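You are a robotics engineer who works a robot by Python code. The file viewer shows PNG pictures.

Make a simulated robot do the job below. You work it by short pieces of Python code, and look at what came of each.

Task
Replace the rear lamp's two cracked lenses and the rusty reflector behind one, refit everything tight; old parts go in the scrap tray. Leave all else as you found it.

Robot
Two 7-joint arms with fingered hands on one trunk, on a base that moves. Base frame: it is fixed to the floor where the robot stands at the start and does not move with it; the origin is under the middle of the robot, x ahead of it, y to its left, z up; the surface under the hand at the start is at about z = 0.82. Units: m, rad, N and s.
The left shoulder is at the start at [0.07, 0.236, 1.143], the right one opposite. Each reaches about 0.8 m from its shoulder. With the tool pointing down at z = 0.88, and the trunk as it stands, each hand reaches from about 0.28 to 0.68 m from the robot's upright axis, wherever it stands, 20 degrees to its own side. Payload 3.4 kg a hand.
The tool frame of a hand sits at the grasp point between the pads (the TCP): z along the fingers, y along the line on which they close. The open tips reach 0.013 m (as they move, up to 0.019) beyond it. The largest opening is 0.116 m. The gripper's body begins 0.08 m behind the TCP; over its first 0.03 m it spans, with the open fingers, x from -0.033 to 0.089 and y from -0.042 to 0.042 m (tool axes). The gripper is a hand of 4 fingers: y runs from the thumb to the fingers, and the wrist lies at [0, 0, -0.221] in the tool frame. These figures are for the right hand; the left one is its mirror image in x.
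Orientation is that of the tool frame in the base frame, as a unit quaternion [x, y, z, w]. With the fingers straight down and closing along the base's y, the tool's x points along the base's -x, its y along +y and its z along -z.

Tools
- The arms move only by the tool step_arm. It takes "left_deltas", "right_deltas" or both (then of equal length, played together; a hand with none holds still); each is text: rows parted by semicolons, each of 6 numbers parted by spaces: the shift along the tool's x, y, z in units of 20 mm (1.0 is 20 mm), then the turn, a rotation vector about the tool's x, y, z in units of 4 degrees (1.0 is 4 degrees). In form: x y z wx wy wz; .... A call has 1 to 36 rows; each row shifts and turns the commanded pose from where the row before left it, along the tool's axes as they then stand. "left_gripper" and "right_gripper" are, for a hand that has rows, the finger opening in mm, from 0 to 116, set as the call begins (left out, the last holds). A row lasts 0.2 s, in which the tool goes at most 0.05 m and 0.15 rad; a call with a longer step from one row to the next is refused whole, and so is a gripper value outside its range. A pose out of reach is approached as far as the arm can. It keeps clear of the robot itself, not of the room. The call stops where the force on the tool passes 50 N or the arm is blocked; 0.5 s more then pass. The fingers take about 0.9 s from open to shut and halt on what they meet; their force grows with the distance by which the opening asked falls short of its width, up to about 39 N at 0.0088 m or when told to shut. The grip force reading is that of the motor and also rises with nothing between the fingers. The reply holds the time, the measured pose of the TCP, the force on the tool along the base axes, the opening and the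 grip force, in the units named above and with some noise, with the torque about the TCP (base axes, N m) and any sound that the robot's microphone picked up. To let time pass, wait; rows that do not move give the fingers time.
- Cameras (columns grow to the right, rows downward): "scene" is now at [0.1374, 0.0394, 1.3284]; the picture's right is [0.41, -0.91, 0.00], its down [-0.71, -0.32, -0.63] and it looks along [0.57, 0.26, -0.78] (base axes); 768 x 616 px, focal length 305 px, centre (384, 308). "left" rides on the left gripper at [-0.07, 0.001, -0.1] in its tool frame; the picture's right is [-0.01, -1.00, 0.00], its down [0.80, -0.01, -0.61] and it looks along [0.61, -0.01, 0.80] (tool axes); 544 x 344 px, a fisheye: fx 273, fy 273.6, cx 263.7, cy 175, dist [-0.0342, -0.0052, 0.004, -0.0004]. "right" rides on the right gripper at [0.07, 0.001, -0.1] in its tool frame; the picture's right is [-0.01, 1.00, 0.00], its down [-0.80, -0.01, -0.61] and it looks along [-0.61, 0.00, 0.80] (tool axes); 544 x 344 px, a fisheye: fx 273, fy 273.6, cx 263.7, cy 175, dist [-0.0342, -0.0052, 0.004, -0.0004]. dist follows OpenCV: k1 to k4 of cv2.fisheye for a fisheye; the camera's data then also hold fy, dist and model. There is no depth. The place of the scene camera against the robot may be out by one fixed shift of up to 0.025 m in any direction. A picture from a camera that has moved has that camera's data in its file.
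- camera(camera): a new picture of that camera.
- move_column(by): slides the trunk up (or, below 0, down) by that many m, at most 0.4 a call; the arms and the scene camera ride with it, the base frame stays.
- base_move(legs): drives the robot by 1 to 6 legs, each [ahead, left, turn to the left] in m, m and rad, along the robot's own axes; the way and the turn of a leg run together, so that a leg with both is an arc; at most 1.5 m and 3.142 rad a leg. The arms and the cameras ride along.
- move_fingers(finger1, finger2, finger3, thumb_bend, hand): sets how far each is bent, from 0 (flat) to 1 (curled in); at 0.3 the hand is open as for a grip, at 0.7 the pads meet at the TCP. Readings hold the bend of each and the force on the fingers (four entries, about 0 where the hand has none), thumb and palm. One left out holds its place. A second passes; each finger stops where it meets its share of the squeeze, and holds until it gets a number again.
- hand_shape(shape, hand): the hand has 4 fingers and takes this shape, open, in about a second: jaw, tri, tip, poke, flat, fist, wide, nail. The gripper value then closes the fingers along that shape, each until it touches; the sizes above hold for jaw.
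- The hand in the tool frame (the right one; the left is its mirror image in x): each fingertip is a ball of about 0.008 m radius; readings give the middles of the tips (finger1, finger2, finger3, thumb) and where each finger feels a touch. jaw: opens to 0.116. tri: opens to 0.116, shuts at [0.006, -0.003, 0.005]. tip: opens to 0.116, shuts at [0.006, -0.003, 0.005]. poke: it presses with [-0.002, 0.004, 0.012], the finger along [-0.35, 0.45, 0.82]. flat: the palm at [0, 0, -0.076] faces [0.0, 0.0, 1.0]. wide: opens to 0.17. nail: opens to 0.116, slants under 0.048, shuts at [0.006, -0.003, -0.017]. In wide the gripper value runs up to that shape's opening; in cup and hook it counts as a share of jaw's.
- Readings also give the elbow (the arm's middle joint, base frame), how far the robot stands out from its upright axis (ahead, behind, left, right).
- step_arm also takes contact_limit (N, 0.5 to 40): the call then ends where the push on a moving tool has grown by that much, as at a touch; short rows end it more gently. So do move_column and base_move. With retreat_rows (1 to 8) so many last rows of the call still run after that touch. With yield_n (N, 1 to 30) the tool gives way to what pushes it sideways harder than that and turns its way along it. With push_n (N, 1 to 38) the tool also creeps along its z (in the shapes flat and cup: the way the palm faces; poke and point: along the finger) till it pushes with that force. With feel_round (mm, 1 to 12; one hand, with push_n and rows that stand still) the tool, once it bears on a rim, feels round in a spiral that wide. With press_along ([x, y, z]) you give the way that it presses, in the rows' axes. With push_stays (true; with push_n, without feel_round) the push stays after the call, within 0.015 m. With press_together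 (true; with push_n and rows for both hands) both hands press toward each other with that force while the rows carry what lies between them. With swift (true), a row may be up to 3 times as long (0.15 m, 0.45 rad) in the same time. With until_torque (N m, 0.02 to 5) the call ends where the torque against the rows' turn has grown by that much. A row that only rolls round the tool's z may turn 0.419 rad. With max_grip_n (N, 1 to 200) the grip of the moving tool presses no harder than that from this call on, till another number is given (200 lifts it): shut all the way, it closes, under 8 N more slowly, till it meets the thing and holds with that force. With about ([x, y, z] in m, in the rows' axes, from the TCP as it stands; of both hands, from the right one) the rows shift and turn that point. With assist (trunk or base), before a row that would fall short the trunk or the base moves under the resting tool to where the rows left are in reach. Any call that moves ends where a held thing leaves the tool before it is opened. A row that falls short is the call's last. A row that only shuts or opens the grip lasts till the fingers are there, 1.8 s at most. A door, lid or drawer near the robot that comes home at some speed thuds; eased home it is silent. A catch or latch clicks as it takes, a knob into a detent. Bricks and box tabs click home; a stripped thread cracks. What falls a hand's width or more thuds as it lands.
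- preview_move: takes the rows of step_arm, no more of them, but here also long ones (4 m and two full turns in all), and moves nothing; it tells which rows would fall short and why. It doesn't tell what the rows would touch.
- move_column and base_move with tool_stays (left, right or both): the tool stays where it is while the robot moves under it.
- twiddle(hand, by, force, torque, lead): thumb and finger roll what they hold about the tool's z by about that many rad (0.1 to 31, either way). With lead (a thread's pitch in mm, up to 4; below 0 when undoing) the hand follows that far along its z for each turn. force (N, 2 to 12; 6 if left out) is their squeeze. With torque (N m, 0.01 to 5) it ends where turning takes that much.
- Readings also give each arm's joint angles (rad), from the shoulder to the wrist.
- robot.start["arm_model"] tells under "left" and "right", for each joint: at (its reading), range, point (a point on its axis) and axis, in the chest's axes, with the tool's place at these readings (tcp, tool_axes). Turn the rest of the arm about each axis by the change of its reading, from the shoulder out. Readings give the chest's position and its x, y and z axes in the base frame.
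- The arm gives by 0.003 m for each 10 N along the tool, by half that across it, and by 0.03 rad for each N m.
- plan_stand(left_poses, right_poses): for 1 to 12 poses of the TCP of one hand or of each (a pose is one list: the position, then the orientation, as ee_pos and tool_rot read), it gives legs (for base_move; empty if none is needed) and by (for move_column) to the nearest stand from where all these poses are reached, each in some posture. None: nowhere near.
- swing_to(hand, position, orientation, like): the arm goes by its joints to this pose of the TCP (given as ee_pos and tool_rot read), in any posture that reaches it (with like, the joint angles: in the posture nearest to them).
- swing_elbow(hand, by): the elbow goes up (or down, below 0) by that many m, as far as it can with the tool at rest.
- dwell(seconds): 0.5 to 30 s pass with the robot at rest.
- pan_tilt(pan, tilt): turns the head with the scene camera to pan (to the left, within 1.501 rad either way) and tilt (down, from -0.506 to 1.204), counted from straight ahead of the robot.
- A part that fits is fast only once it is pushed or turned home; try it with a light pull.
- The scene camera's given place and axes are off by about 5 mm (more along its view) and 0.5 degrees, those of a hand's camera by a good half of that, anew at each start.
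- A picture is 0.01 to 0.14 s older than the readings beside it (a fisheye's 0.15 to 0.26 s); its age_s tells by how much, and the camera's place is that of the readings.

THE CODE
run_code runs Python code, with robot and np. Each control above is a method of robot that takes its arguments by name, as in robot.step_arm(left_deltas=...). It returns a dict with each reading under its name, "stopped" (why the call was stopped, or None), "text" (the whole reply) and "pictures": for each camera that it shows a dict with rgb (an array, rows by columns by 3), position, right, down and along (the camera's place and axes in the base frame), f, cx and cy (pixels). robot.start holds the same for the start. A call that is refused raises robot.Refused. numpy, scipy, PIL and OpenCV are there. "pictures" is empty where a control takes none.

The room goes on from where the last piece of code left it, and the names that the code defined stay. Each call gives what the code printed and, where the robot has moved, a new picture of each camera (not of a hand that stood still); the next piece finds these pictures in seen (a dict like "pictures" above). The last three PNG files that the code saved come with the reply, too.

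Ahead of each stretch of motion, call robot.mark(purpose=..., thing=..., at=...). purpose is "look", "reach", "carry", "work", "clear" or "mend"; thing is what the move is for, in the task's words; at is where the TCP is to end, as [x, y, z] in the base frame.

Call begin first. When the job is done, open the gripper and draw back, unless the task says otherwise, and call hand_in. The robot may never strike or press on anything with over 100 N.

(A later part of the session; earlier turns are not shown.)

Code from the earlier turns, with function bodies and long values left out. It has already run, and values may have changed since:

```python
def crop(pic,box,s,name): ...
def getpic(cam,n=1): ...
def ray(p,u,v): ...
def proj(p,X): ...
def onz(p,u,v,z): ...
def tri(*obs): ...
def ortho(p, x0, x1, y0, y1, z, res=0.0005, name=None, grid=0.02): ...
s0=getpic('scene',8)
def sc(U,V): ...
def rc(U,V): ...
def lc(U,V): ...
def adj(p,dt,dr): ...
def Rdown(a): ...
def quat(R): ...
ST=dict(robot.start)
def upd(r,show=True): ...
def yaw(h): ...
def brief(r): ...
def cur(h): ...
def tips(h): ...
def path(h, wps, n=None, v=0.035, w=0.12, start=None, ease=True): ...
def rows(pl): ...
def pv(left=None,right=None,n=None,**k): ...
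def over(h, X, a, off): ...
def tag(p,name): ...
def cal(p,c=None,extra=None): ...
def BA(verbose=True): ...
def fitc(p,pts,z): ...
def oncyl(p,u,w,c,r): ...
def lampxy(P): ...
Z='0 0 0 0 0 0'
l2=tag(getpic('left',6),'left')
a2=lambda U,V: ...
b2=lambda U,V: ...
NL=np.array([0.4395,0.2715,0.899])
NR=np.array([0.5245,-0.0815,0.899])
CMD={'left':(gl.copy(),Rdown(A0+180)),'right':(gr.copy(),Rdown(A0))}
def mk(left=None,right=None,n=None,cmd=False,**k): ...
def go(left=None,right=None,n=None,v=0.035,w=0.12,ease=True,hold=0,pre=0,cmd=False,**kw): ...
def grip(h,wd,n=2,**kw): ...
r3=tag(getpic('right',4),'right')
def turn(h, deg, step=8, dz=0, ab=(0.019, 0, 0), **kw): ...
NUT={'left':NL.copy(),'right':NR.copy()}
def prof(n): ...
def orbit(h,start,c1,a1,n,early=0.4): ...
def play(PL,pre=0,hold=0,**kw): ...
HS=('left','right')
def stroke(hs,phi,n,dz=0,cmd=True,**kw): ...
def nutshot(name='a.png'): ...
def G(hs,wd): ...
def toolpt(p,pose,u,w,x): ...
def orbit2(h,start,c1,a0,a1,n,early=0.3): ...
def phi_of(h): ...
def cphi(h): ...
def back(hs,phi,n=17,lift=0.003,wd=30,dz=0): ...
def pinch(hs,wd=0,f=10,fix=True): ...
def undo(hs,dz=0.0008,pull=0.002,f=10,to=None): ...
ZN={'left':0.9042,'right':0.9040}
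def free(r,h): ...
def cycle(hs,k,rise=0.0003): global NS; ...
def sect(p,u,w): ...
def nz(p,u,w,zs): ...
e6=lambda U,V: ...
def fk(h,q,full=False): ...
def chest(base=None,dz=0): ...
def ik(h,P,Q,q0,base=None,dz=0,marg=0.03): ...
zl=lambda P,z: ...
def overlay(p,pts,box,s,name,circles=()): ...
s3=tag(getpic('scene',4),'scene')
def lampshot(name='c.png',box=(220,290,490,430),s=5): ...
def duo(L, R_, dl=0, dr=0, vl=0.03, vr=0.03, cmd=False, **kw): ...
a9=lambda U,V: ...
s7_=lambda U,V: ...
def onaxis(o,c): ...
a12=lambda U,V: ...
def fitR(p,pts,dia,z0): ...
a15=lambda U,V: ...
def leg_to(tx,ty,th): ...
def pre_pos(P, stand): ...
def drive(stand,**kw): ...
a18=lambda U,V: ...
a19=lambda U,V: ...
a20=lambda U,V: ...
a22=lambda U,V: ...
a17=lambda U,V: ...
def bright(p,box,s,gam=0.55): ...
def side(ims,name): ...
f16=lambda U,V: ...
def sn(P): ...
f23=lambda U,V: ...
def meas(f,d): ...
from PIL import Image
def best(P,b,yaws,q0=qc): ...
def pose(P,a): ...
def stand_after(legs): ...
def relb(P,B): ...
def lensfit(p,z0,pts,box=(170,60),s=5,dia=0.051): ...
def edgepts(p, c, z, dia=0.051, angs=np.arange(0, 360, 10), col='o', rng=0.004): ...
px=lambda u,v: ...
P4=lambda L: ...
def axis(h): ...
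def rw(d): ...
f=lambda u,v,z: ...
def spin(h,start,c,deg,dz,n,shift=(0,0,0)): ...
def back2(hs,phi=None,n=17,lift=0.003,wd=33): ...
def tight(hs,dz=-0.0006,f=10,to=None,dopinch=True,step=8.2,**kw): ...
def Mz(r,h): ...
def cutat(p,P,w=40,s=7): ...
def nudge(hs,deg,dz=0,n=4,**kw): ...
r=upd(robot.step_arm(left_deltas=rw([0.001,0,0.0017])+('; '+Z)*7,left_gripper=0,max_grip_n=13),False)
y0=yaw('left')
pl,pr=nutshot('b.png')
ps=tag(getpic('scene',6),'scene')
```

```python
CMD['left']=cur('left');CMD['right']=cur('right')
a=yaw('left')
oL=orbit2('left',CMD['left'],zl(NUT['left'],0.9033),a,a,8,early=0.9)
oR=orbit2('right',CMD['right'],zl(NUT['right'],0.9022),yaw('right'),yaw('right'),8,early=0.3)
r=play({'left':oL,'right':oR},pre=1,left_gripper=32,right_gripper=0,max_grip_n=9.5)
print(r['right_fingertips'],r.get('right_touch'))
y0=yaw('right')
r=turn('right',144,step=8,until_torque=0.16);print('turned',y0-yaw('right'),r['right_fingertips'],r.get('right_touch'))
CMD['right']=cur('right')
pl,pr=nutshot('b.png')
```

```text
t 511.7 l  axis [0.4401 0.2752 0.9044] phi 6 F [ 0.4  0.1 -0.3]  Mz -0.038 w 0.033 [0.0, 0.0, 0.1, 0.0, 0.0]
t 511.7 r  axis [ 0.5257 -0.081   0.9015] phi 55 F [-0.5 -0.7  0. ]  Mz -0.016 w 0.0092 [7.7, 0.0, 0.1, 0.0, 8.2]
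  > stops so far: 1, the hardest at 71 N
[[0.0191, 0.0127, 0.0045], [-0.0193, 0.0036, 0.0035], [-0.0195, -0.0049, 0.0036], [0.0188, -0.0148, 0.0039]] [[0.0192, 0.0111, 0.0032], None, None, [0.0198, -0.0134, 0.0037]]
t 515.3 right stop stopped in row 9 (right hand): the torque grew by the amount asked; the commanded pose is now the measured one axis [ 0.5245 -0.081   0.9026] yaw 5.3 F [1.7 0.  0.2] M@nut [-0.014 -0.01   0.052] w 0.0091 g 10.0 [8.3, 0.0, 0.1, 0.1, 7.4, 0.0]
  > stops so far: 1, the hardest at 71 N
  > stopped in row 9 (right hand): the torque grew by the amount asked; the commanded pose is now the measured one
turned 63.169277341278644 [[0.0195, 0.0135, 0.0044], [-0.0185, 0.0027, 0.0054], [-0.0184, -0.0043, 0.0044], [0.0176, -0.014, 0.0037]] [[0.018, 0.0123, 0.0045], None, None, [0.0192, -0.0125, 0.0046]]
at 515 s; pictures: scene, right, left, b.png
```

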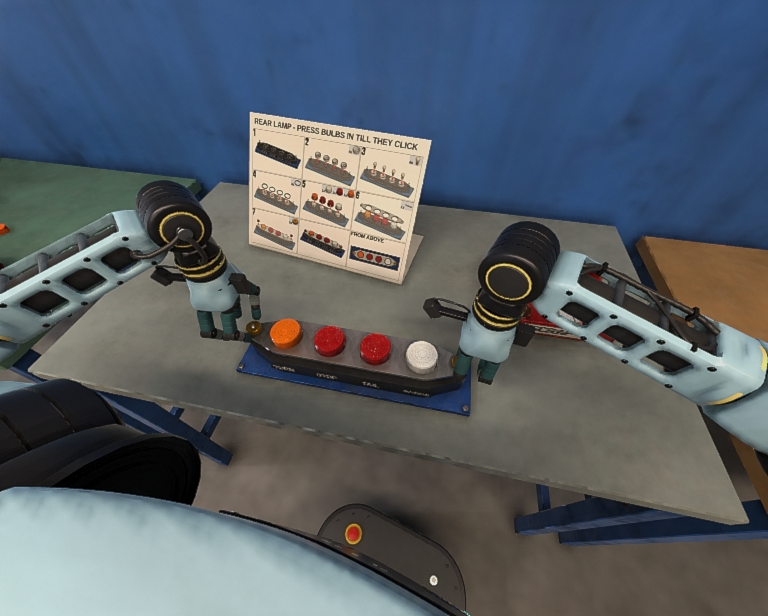

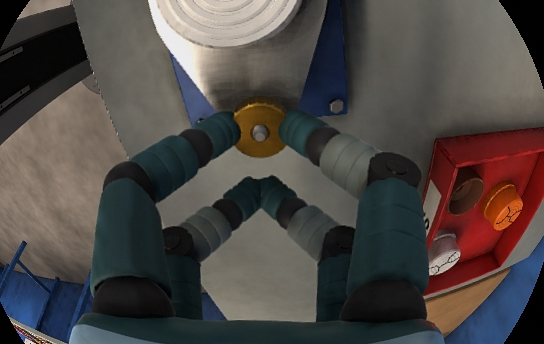

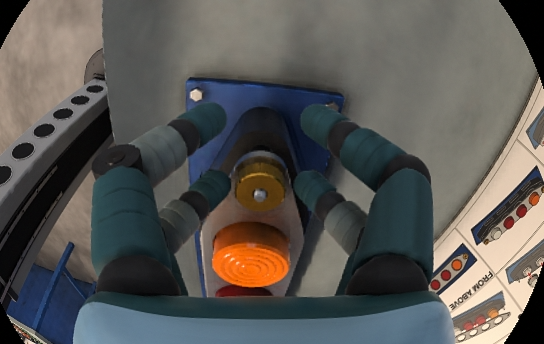

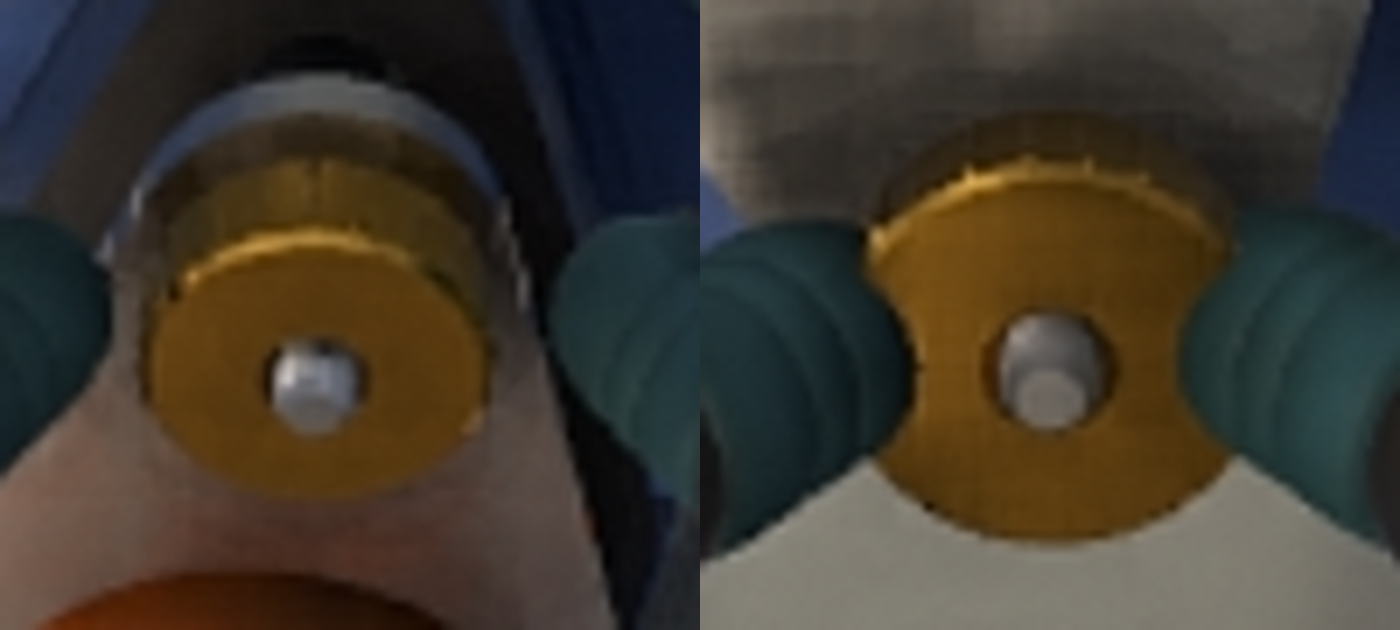

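```python
y0=yaw('right')
r=turn('right',48,step=8,until_torque=0.2);print('turned',y0-yaw('right'),r['right_fingertips'],r.get('right_touch'))
CMD['right']=cur('right')
pl,pr=nutshot('b.png')
```

```text
t 517.3 right stop stopped in row 6 (right hand): the torque grew by the amount asked; the commanded pose is now the measured one axis [ 0.5282 -0.0766  0.9016] yaw -33.3 F [4.1 6.7 0.5] M@nut [0.003 0.005 0.195] w 0.0089 g 9.9 [12.1, 0.0, 0.0, 0.0, 7.0, 0.1]
  > stops so far: 1, the hardest at 71 N
  > stopped in row 6 (right hand): the torque grew by the amount asked; the commanded pose is now the measured one
turned 38.549601293808706 [[0.0195, 0.0135, 0.0044], [-0.0193, 0.0042, 0.0047], [-0.0195, -0.0042, 0.003], [0.0185, -0.0129, 0.0034]] [[0.0165, 0.0125, 0.004], None, None, [0.0179, -0.0106, 0.0027]]
at 517 s; pictures: scene, right, b.png
```

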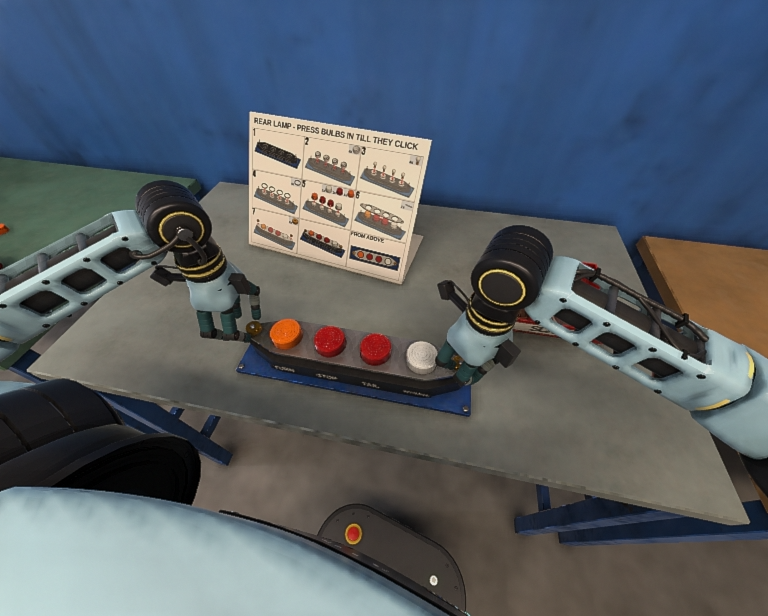

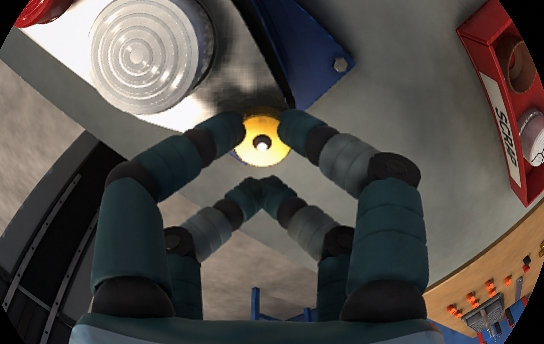

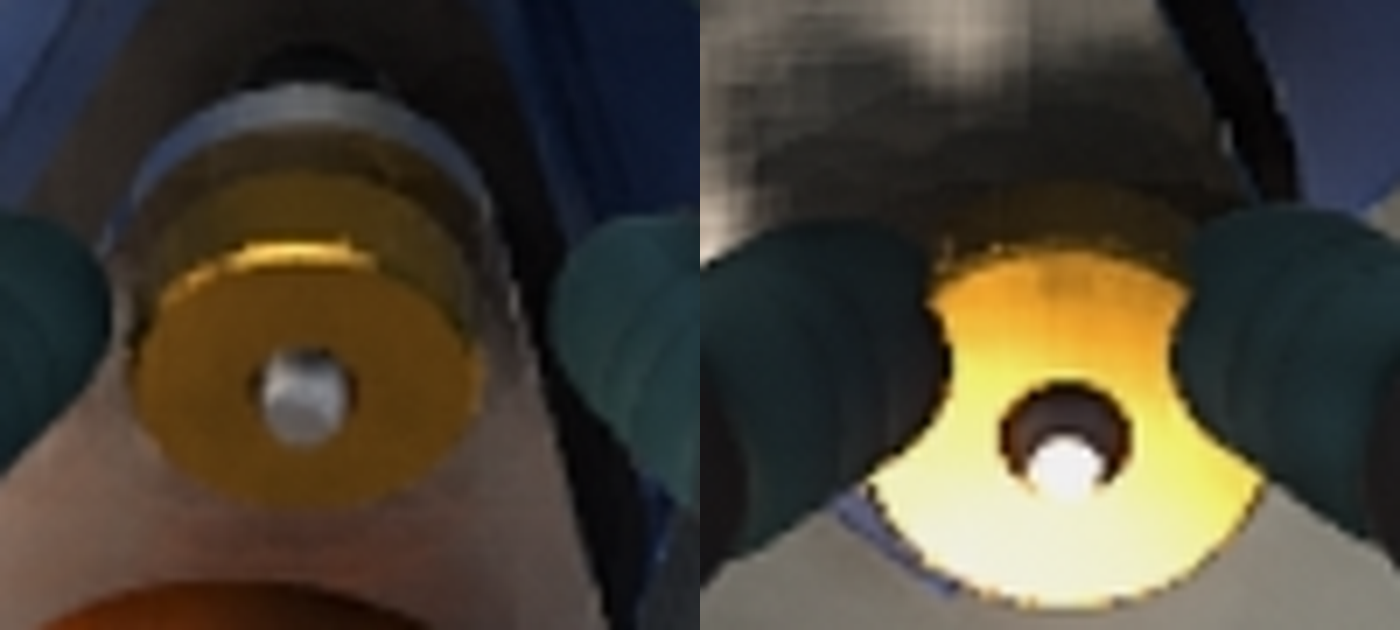

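```python
pl=tag(getpic('left',4),'left')
nl=onz(cal(pl),215+303/7,140+383/7,0.8987);print(nl,axis('left'))
a=yaw('left');CMD['left']=cur('left');CMD['right']=cur('right')
d=nl[:2]-axis('left')[:2];R=cur('left')[1];dt=R.T@np.r_[d,0];print('tool',dt)
# balance point seen earlier: hole at about (261,191.9) with the nut top 3 mm under the TCP
ref=onz(cal(pl),261.5,191.9,axis('left')[2]-0.003)-axis('left');ref=R.T@ref;print(ref)
sh=R@np.array([dt[0]-ref[0],dt[1]-ref[1],0]);print('shift',sh)
oL=orbit2('left',CMD['left'],zl(axis('left')+sh,0.9018),a,a,4,early=0.6)
oR=orbit2('right',CMD['right'],zl(NUT['right']+[0.002,0.002,0],0.9045),yaw('right'),yaw('right'),4,early=0.9)
r=play({'left':oL,'right':oR},pre=1,right_gripper=34)
pl,pr=nutshot('b.png')
```

```text
[0.4385 0.2695 0.8987] [0.4401 0.2757 0.9011]
tool [0.0053 0.0035 0.    ]
[0.0039 0.0018 0.003 ]
shift [-0.0011 -0.0019  0.    ]
t 519.9 l  axis [0.438  0.2734 0.9039] phi 6 F [-0.2  0.6  0. ]  Mz 0.010 w 0.033 [0.1, 0.1, 0.0, 0.0, 0.1]
t 519.9 r  axis [ 0.5246 -0.0796  0.9058] phi -47 F [-0.3 -0.3  0.7]  Mz -0.002 w 0.0337 [0.0, 0.0, 0.1, 0.0, 0.0]
  > stops so far: 1, the hardest at 71 N
at 520 s; pictures: scene, right, b.png
```

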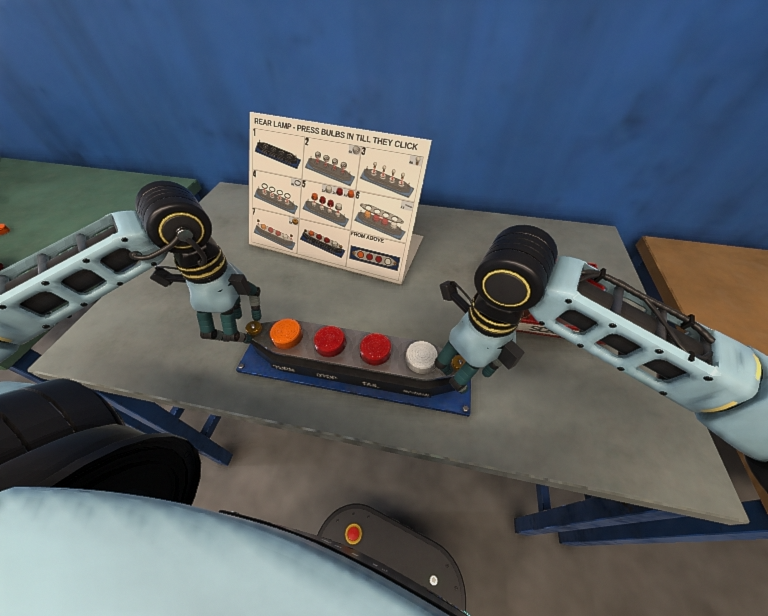

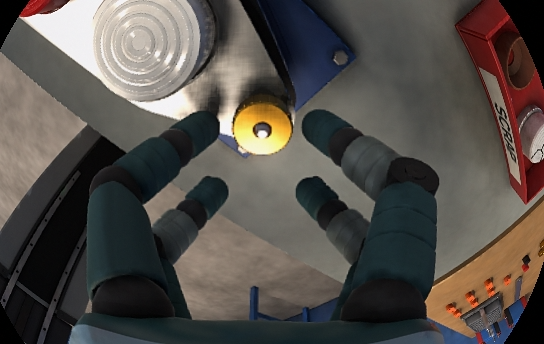

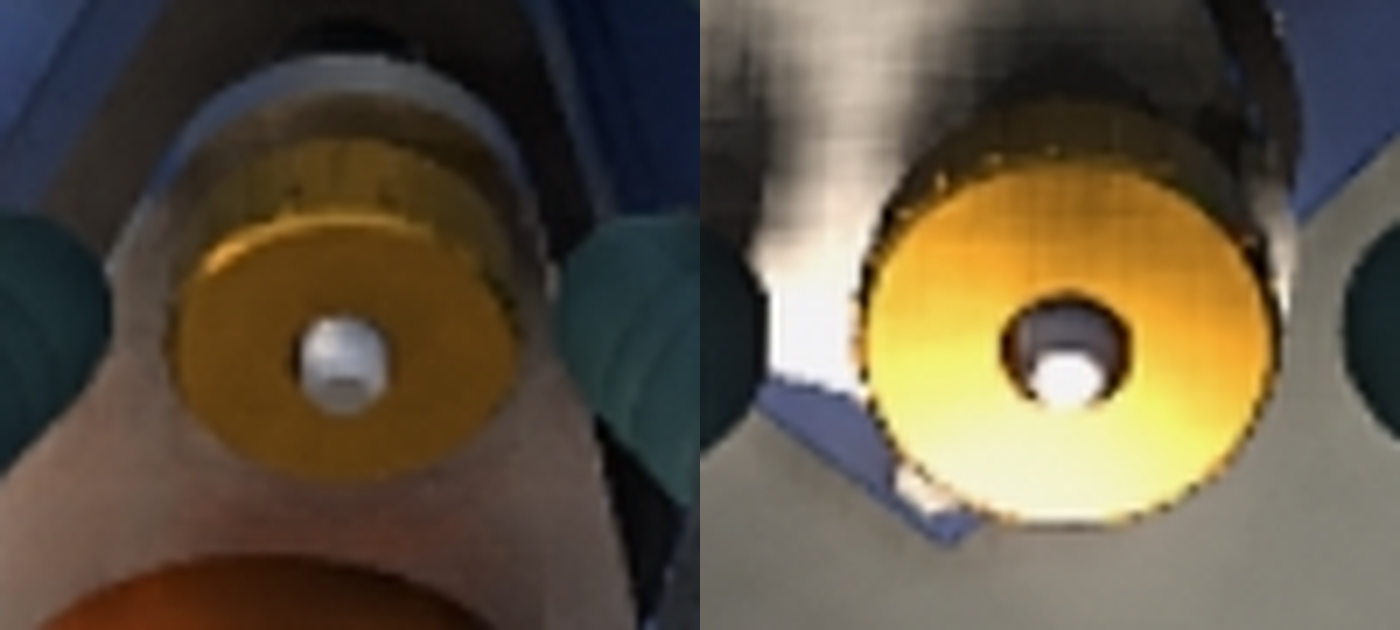

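```python
r=upd(robot.step_arm(left_deltas=rw([0,0,0.001])+('; '+Z)*7,left_gripper=0,max_grip_n=9.5),False)
print(r['stopped'],r['left_finger forces'],r['left_fingertips'],r.get('left_touch'),r['left_contact_force'],r['left_moment'],axis('left'))
y0=yaw('left')
r=turn('left',56,step=8,until_torque=0.2);print('turned',(y0-yaw('left'))%360,r['left_fingertips'],r.get('left_touch'))
CMD['left']=cur('left')
pl,pr=nutshot('b.png')
```

```text
None [0.1, 7.8, 7.9, 0.1, 0.1, 0.1] [[-0.0188, 0.0057, 0.0047], [0.0196, 0.0166, 0.0038], [0.0195, -0.0189, 0.0039], [-0.0185, -0.0066, 0.0039]] [None, [0.0203, 0.012, 0.0034], [0.0206, -0.0142, 0.0041], None] [-0.3, 1.5, -1.7] [0.03, -0.01, 0.08] [0.4388 0.2739 0.9026]
t 525.7 left stop None axis [0.4408 0.2756 0.9012] yaw 143.6 F [ 6.9  6.6 -0.1] M@nut [ 0.018 -0.019  0.189] w 0.0051 g 9.5 [0.0, 7.1, 12.1, 0.0, 0.0, 0.0]
  > stops so far: 1, the hardest at 71 N
turned 55.693154723467615 [[-0.0195, 0.0038, 0.0045], [0.019, 0.0142, 0.0029], [0.0197, -0.0165, 0.004], [-0.0182, -0.0048, 0.003]] [None, [0.0185, 0.01, 0.0028], [0.0207, -0.0143, 0.0043], None]
at 526 s; pictures: scene, left, b.png
```

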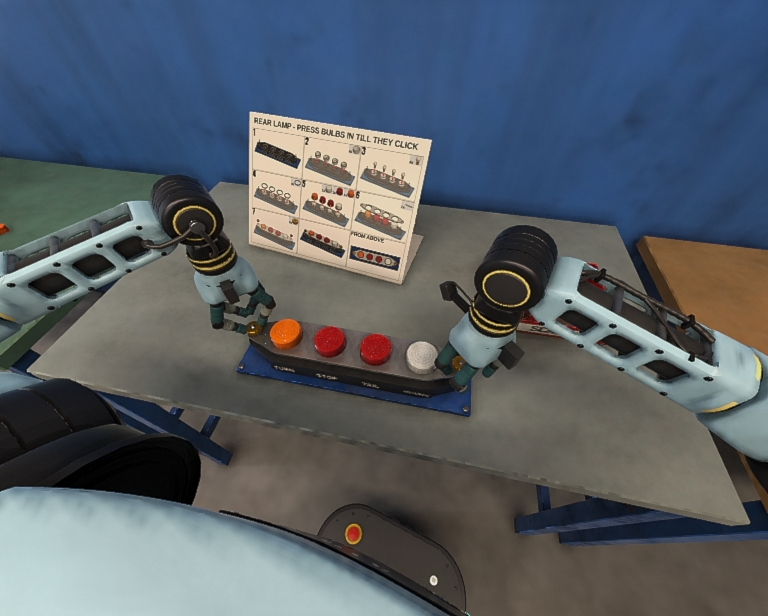

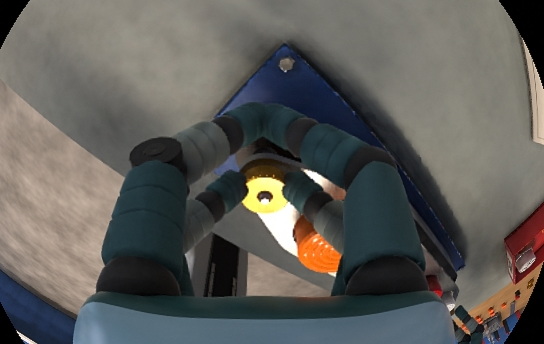

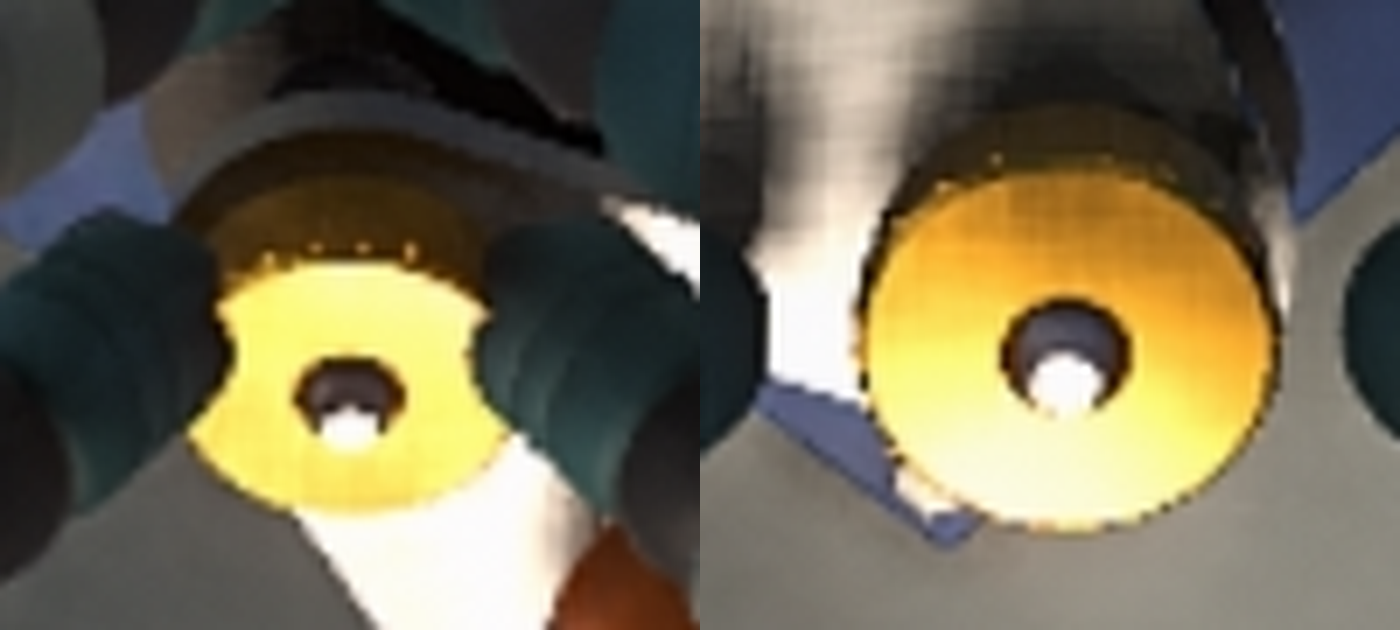

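```python
pL=cur('left')[0];pR=cur('right')[0];aL=yaw('left');aR=yaw('right')
EL=np.array([0.40,0.40,0.965]);ER=np.array([0.52,-0.22,0.975])
robot.mark(purpose='clear',thing='thumb nuts',at=ER.tolist())
r=go(left=[(zl(pL,0.925),aL)],right=[(zl(pR,0.925),aR)],n=4,pre=2,left_gripper=36)
pl=tag(getpic('left',5),'left');pr=tag(getpic('right',5),'right')
W=Image.new('RGB',(1120,1120))
for i,(pp,N) in enumerate(((l2,NL),(pl,NL),(r3,NR),(pr,NR))): W.paste(cutat(pp,zl(N,0.898)),((i%2)*560,(i//2)*560))
W.save('a.png')
pv(left=[(zl(pL,0.94),aL),(EL,aL+30)],right=[(zl(pR,0.94),aR),(ER,aR+30)])
```

```text
t 529.4 stopped: None
  > left joints allow a turn about the tool's z of: [2.793, -3.142]
  > right joints allow a turn about the tool's z of: [1.047, -5.061]
  > stops so far: 1, the hardest at 71 N
  left [0.4497 0.2887 0.928 ] yaw 143.1 z [-0.001  0.002 -1.   ] F [-0.5, 0.6, 0.2] M [0.02, -0.01, -0.02] w 0.0361 g 0.1 ff [0.0, 0.1, 0.1, 0.0, 0.0, 0.0]
  right [ 0.5146 -0.0971  0.9245] yaw -33.4 z [-0.001  0.002 -1.   ] F [0.0, 0.2, 0.5] M [0.04, -0.02, -0.02] w 0.0337 g 0.1 ff [0.0, 0.0, 0.0, 0.1, 0.1, 0.0]
every row is in reach
left fingertips at the last pose, as now bent (base frame): [[0.376, 0.422, 0.959], [0.372, 0.384, 0.959], [0.425, 0.379, 0.959], [0.428, 0.415, 0.958]]
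right fingertips at the last pose, as now bent (base frame): [[0.547, -0.202, 0.972], [0.545, -0.24, 0.972], [0.495, -0.237, 0.971], [0.497, -0.2, 0.971]]
at 529 s; pictures: scene, right, left, a.png
```

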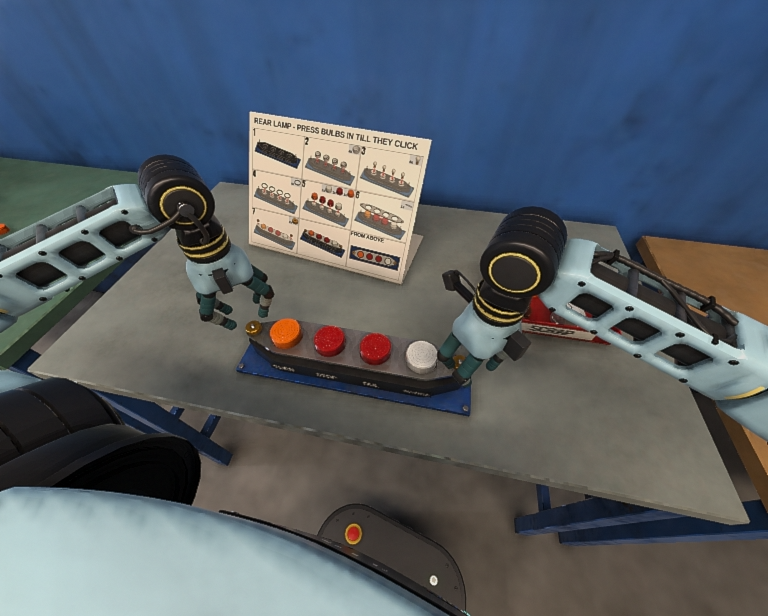

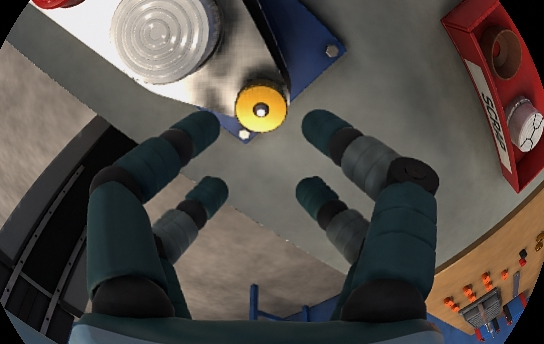

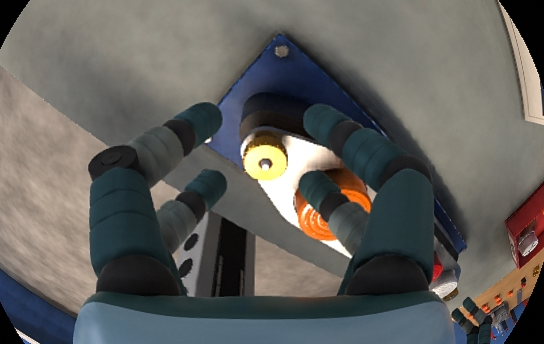

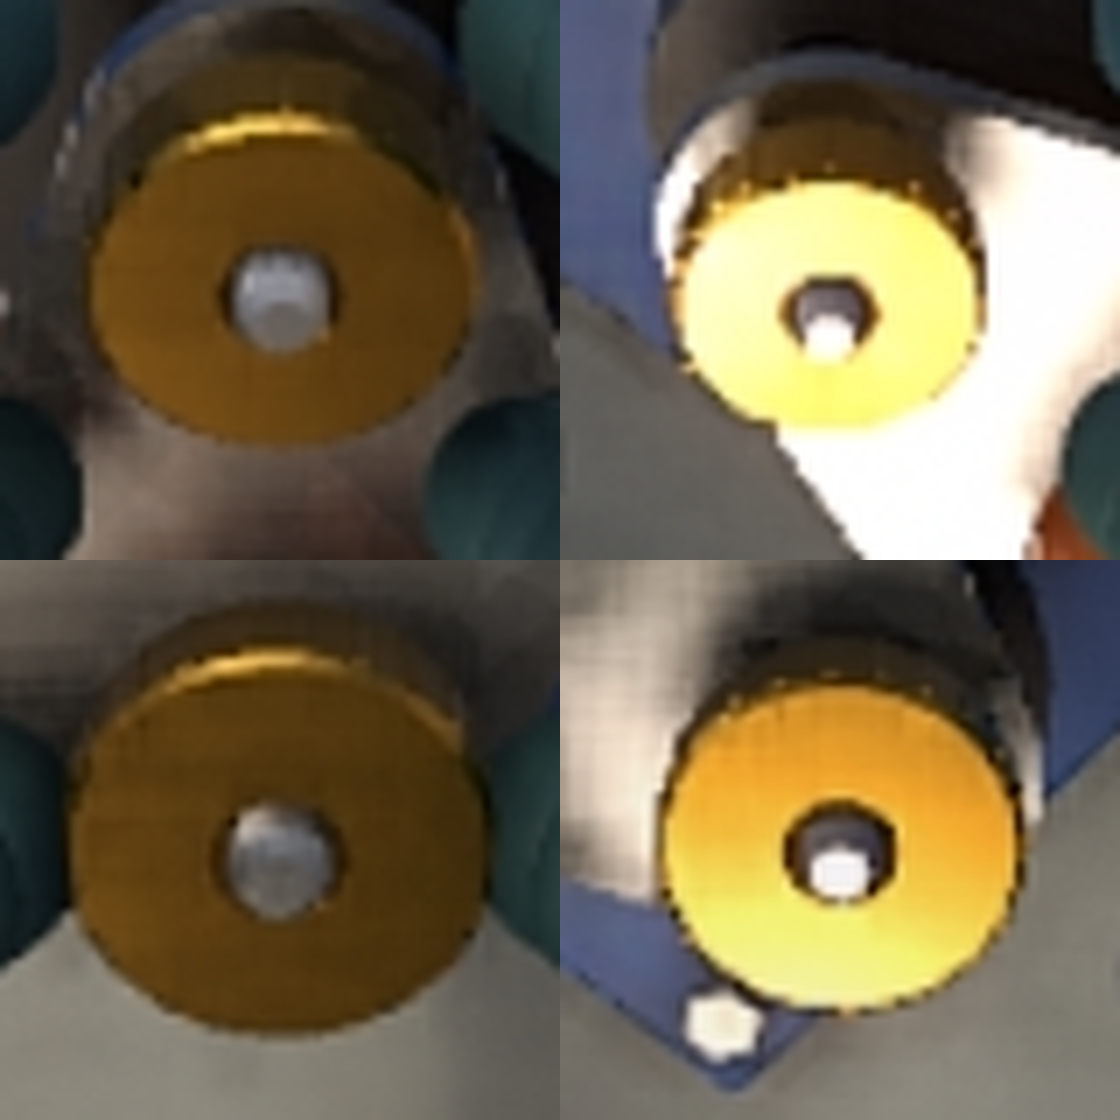

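```python
pL=cur('left')[0];pR=cur('right')[0]
r=go(left=[(zl(pL,0.942),aL),(EL,aL)],right=[(zl(pR,0.942),aR),(ER,aR)],v=0.03,left_gripper=60,right_gripper=60)
ps=tag(getpic('scene',6),'scene')
crop(ps,(220,290,490,430),5,'a.png');crop(s3 if False else s0,(0,0,768,616),1,'b.png')
crop(ps,(200,90,660,440),2.6,'c.png')
```

```text
t 531.4 stopped: None
  > left joints allow a turn about the tool's z of: [2.443, -3.491]
  > right joints allow a turn about the tool's z of: [1.047, -4.887]
  > stops so far: 1, the hardest at 71 N
  left [0.3994 0.3988 0.9638] yaw 143.6 z [ 0.003 -0.001 -1.   ] F [-0.3, -0.1, 1.2] M [-0.02, 0.0, -0.02] w 0.0588 g 0.0 ff [0.0, 0.1, 0.1, 0.1, 0.0, 0.0]
  right [ 0.5211 -0.2191  0.9771] yaw -33.4 z [ 0.003 -0.005 -1.   ] F [-0.9, 0.0, 0.7] M [0.0, -0.01, 0.01] w 0.0593 g 0.1 ff [0.0, 0.0, 0.0, 0.0, 0.0, 0.0]
at 531 s; pictures: scene, right, left, a.png, b.png, c.png
```

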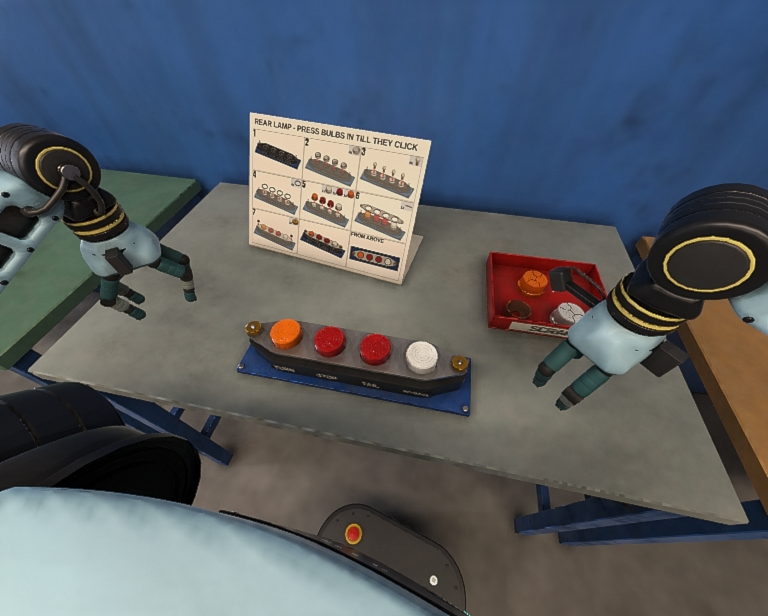

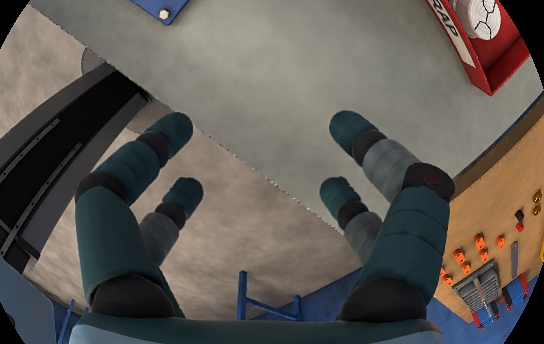

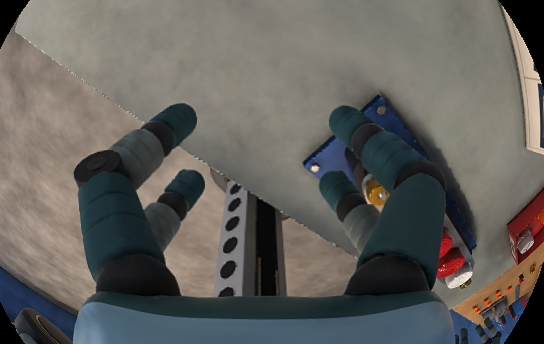

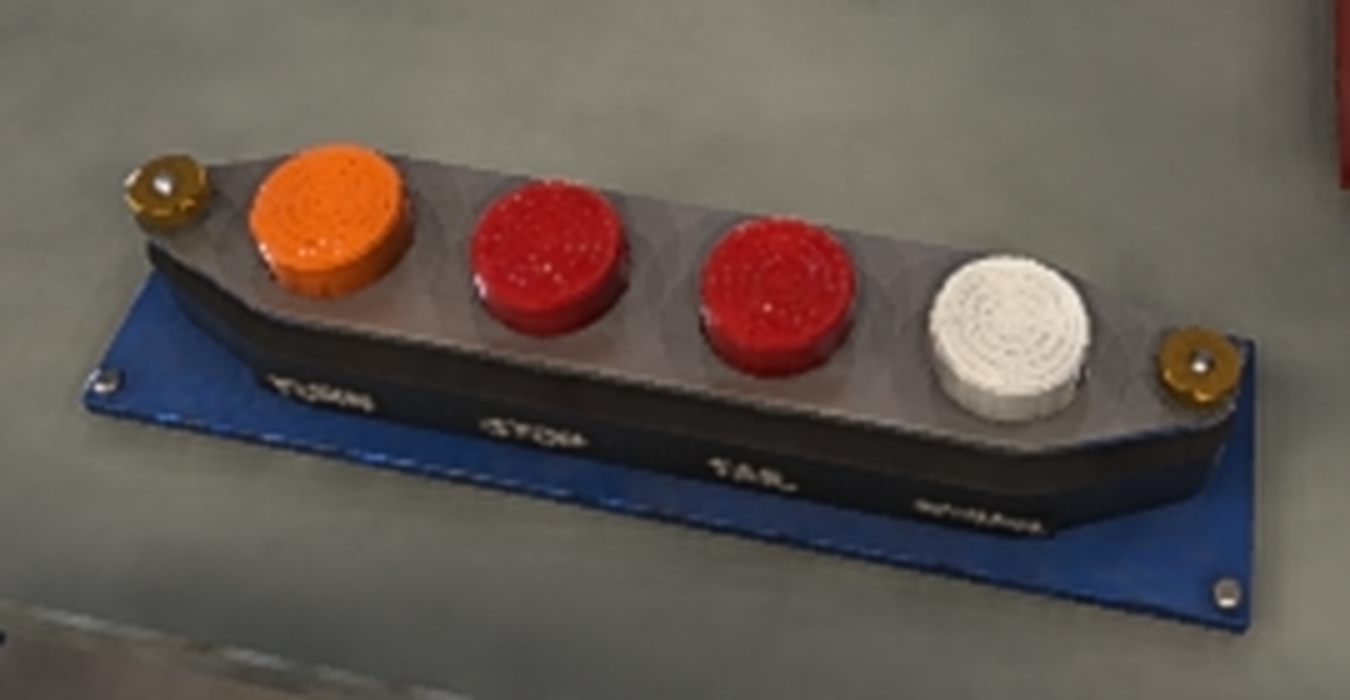

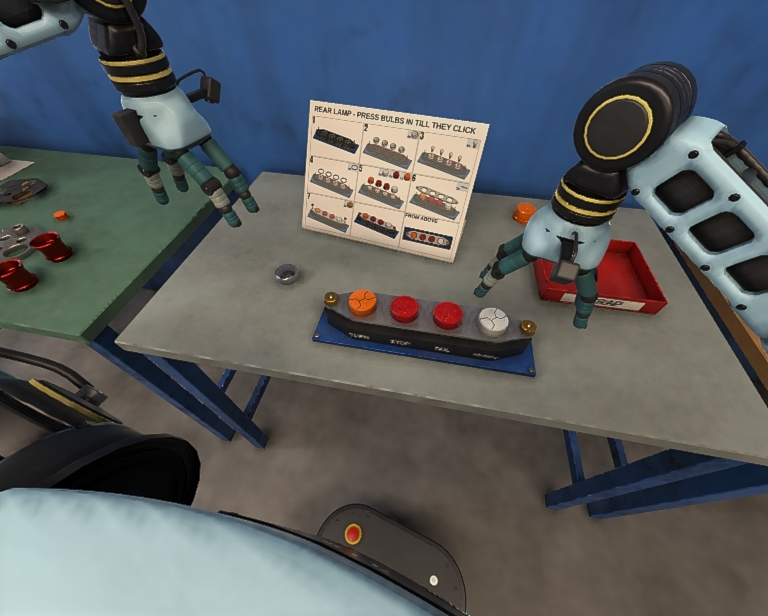

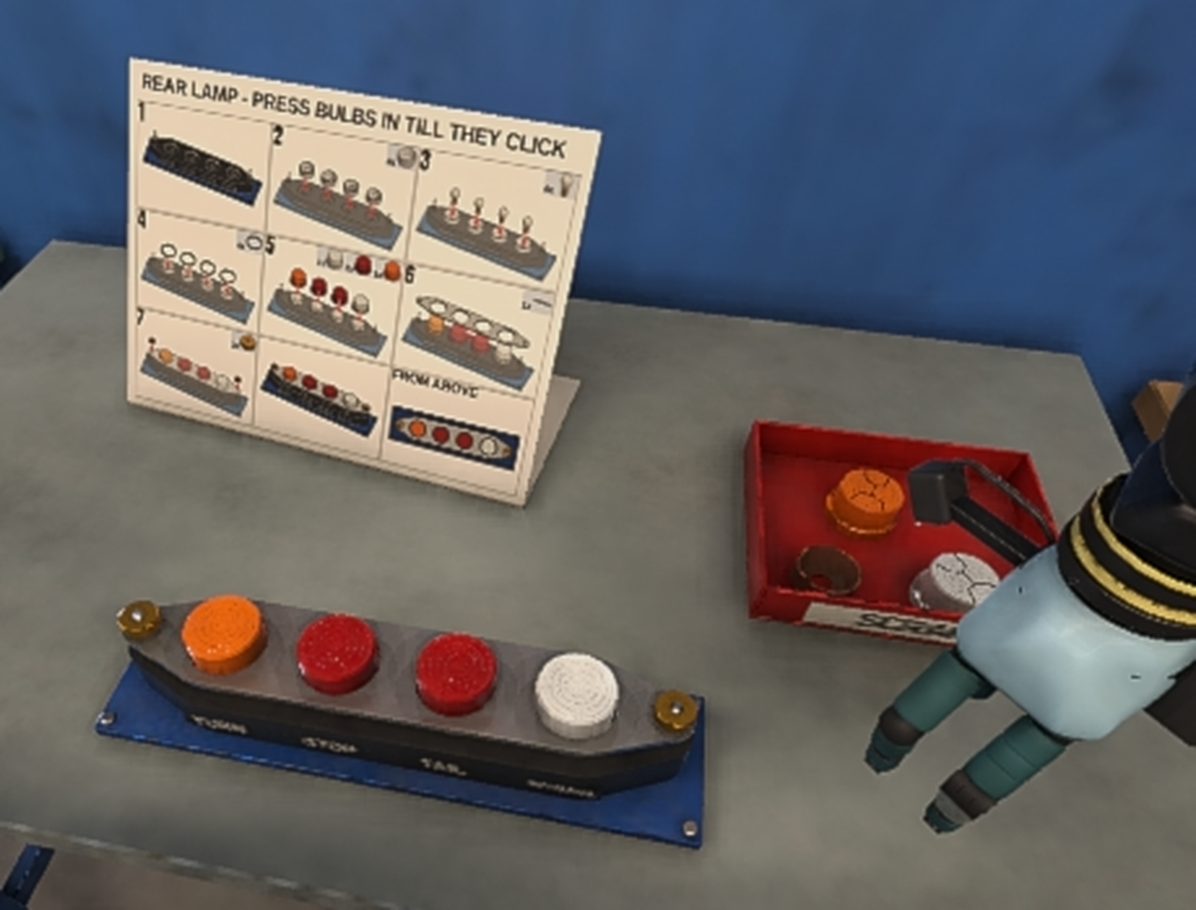

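Request:
hand_in()

```text
Handed in.
```

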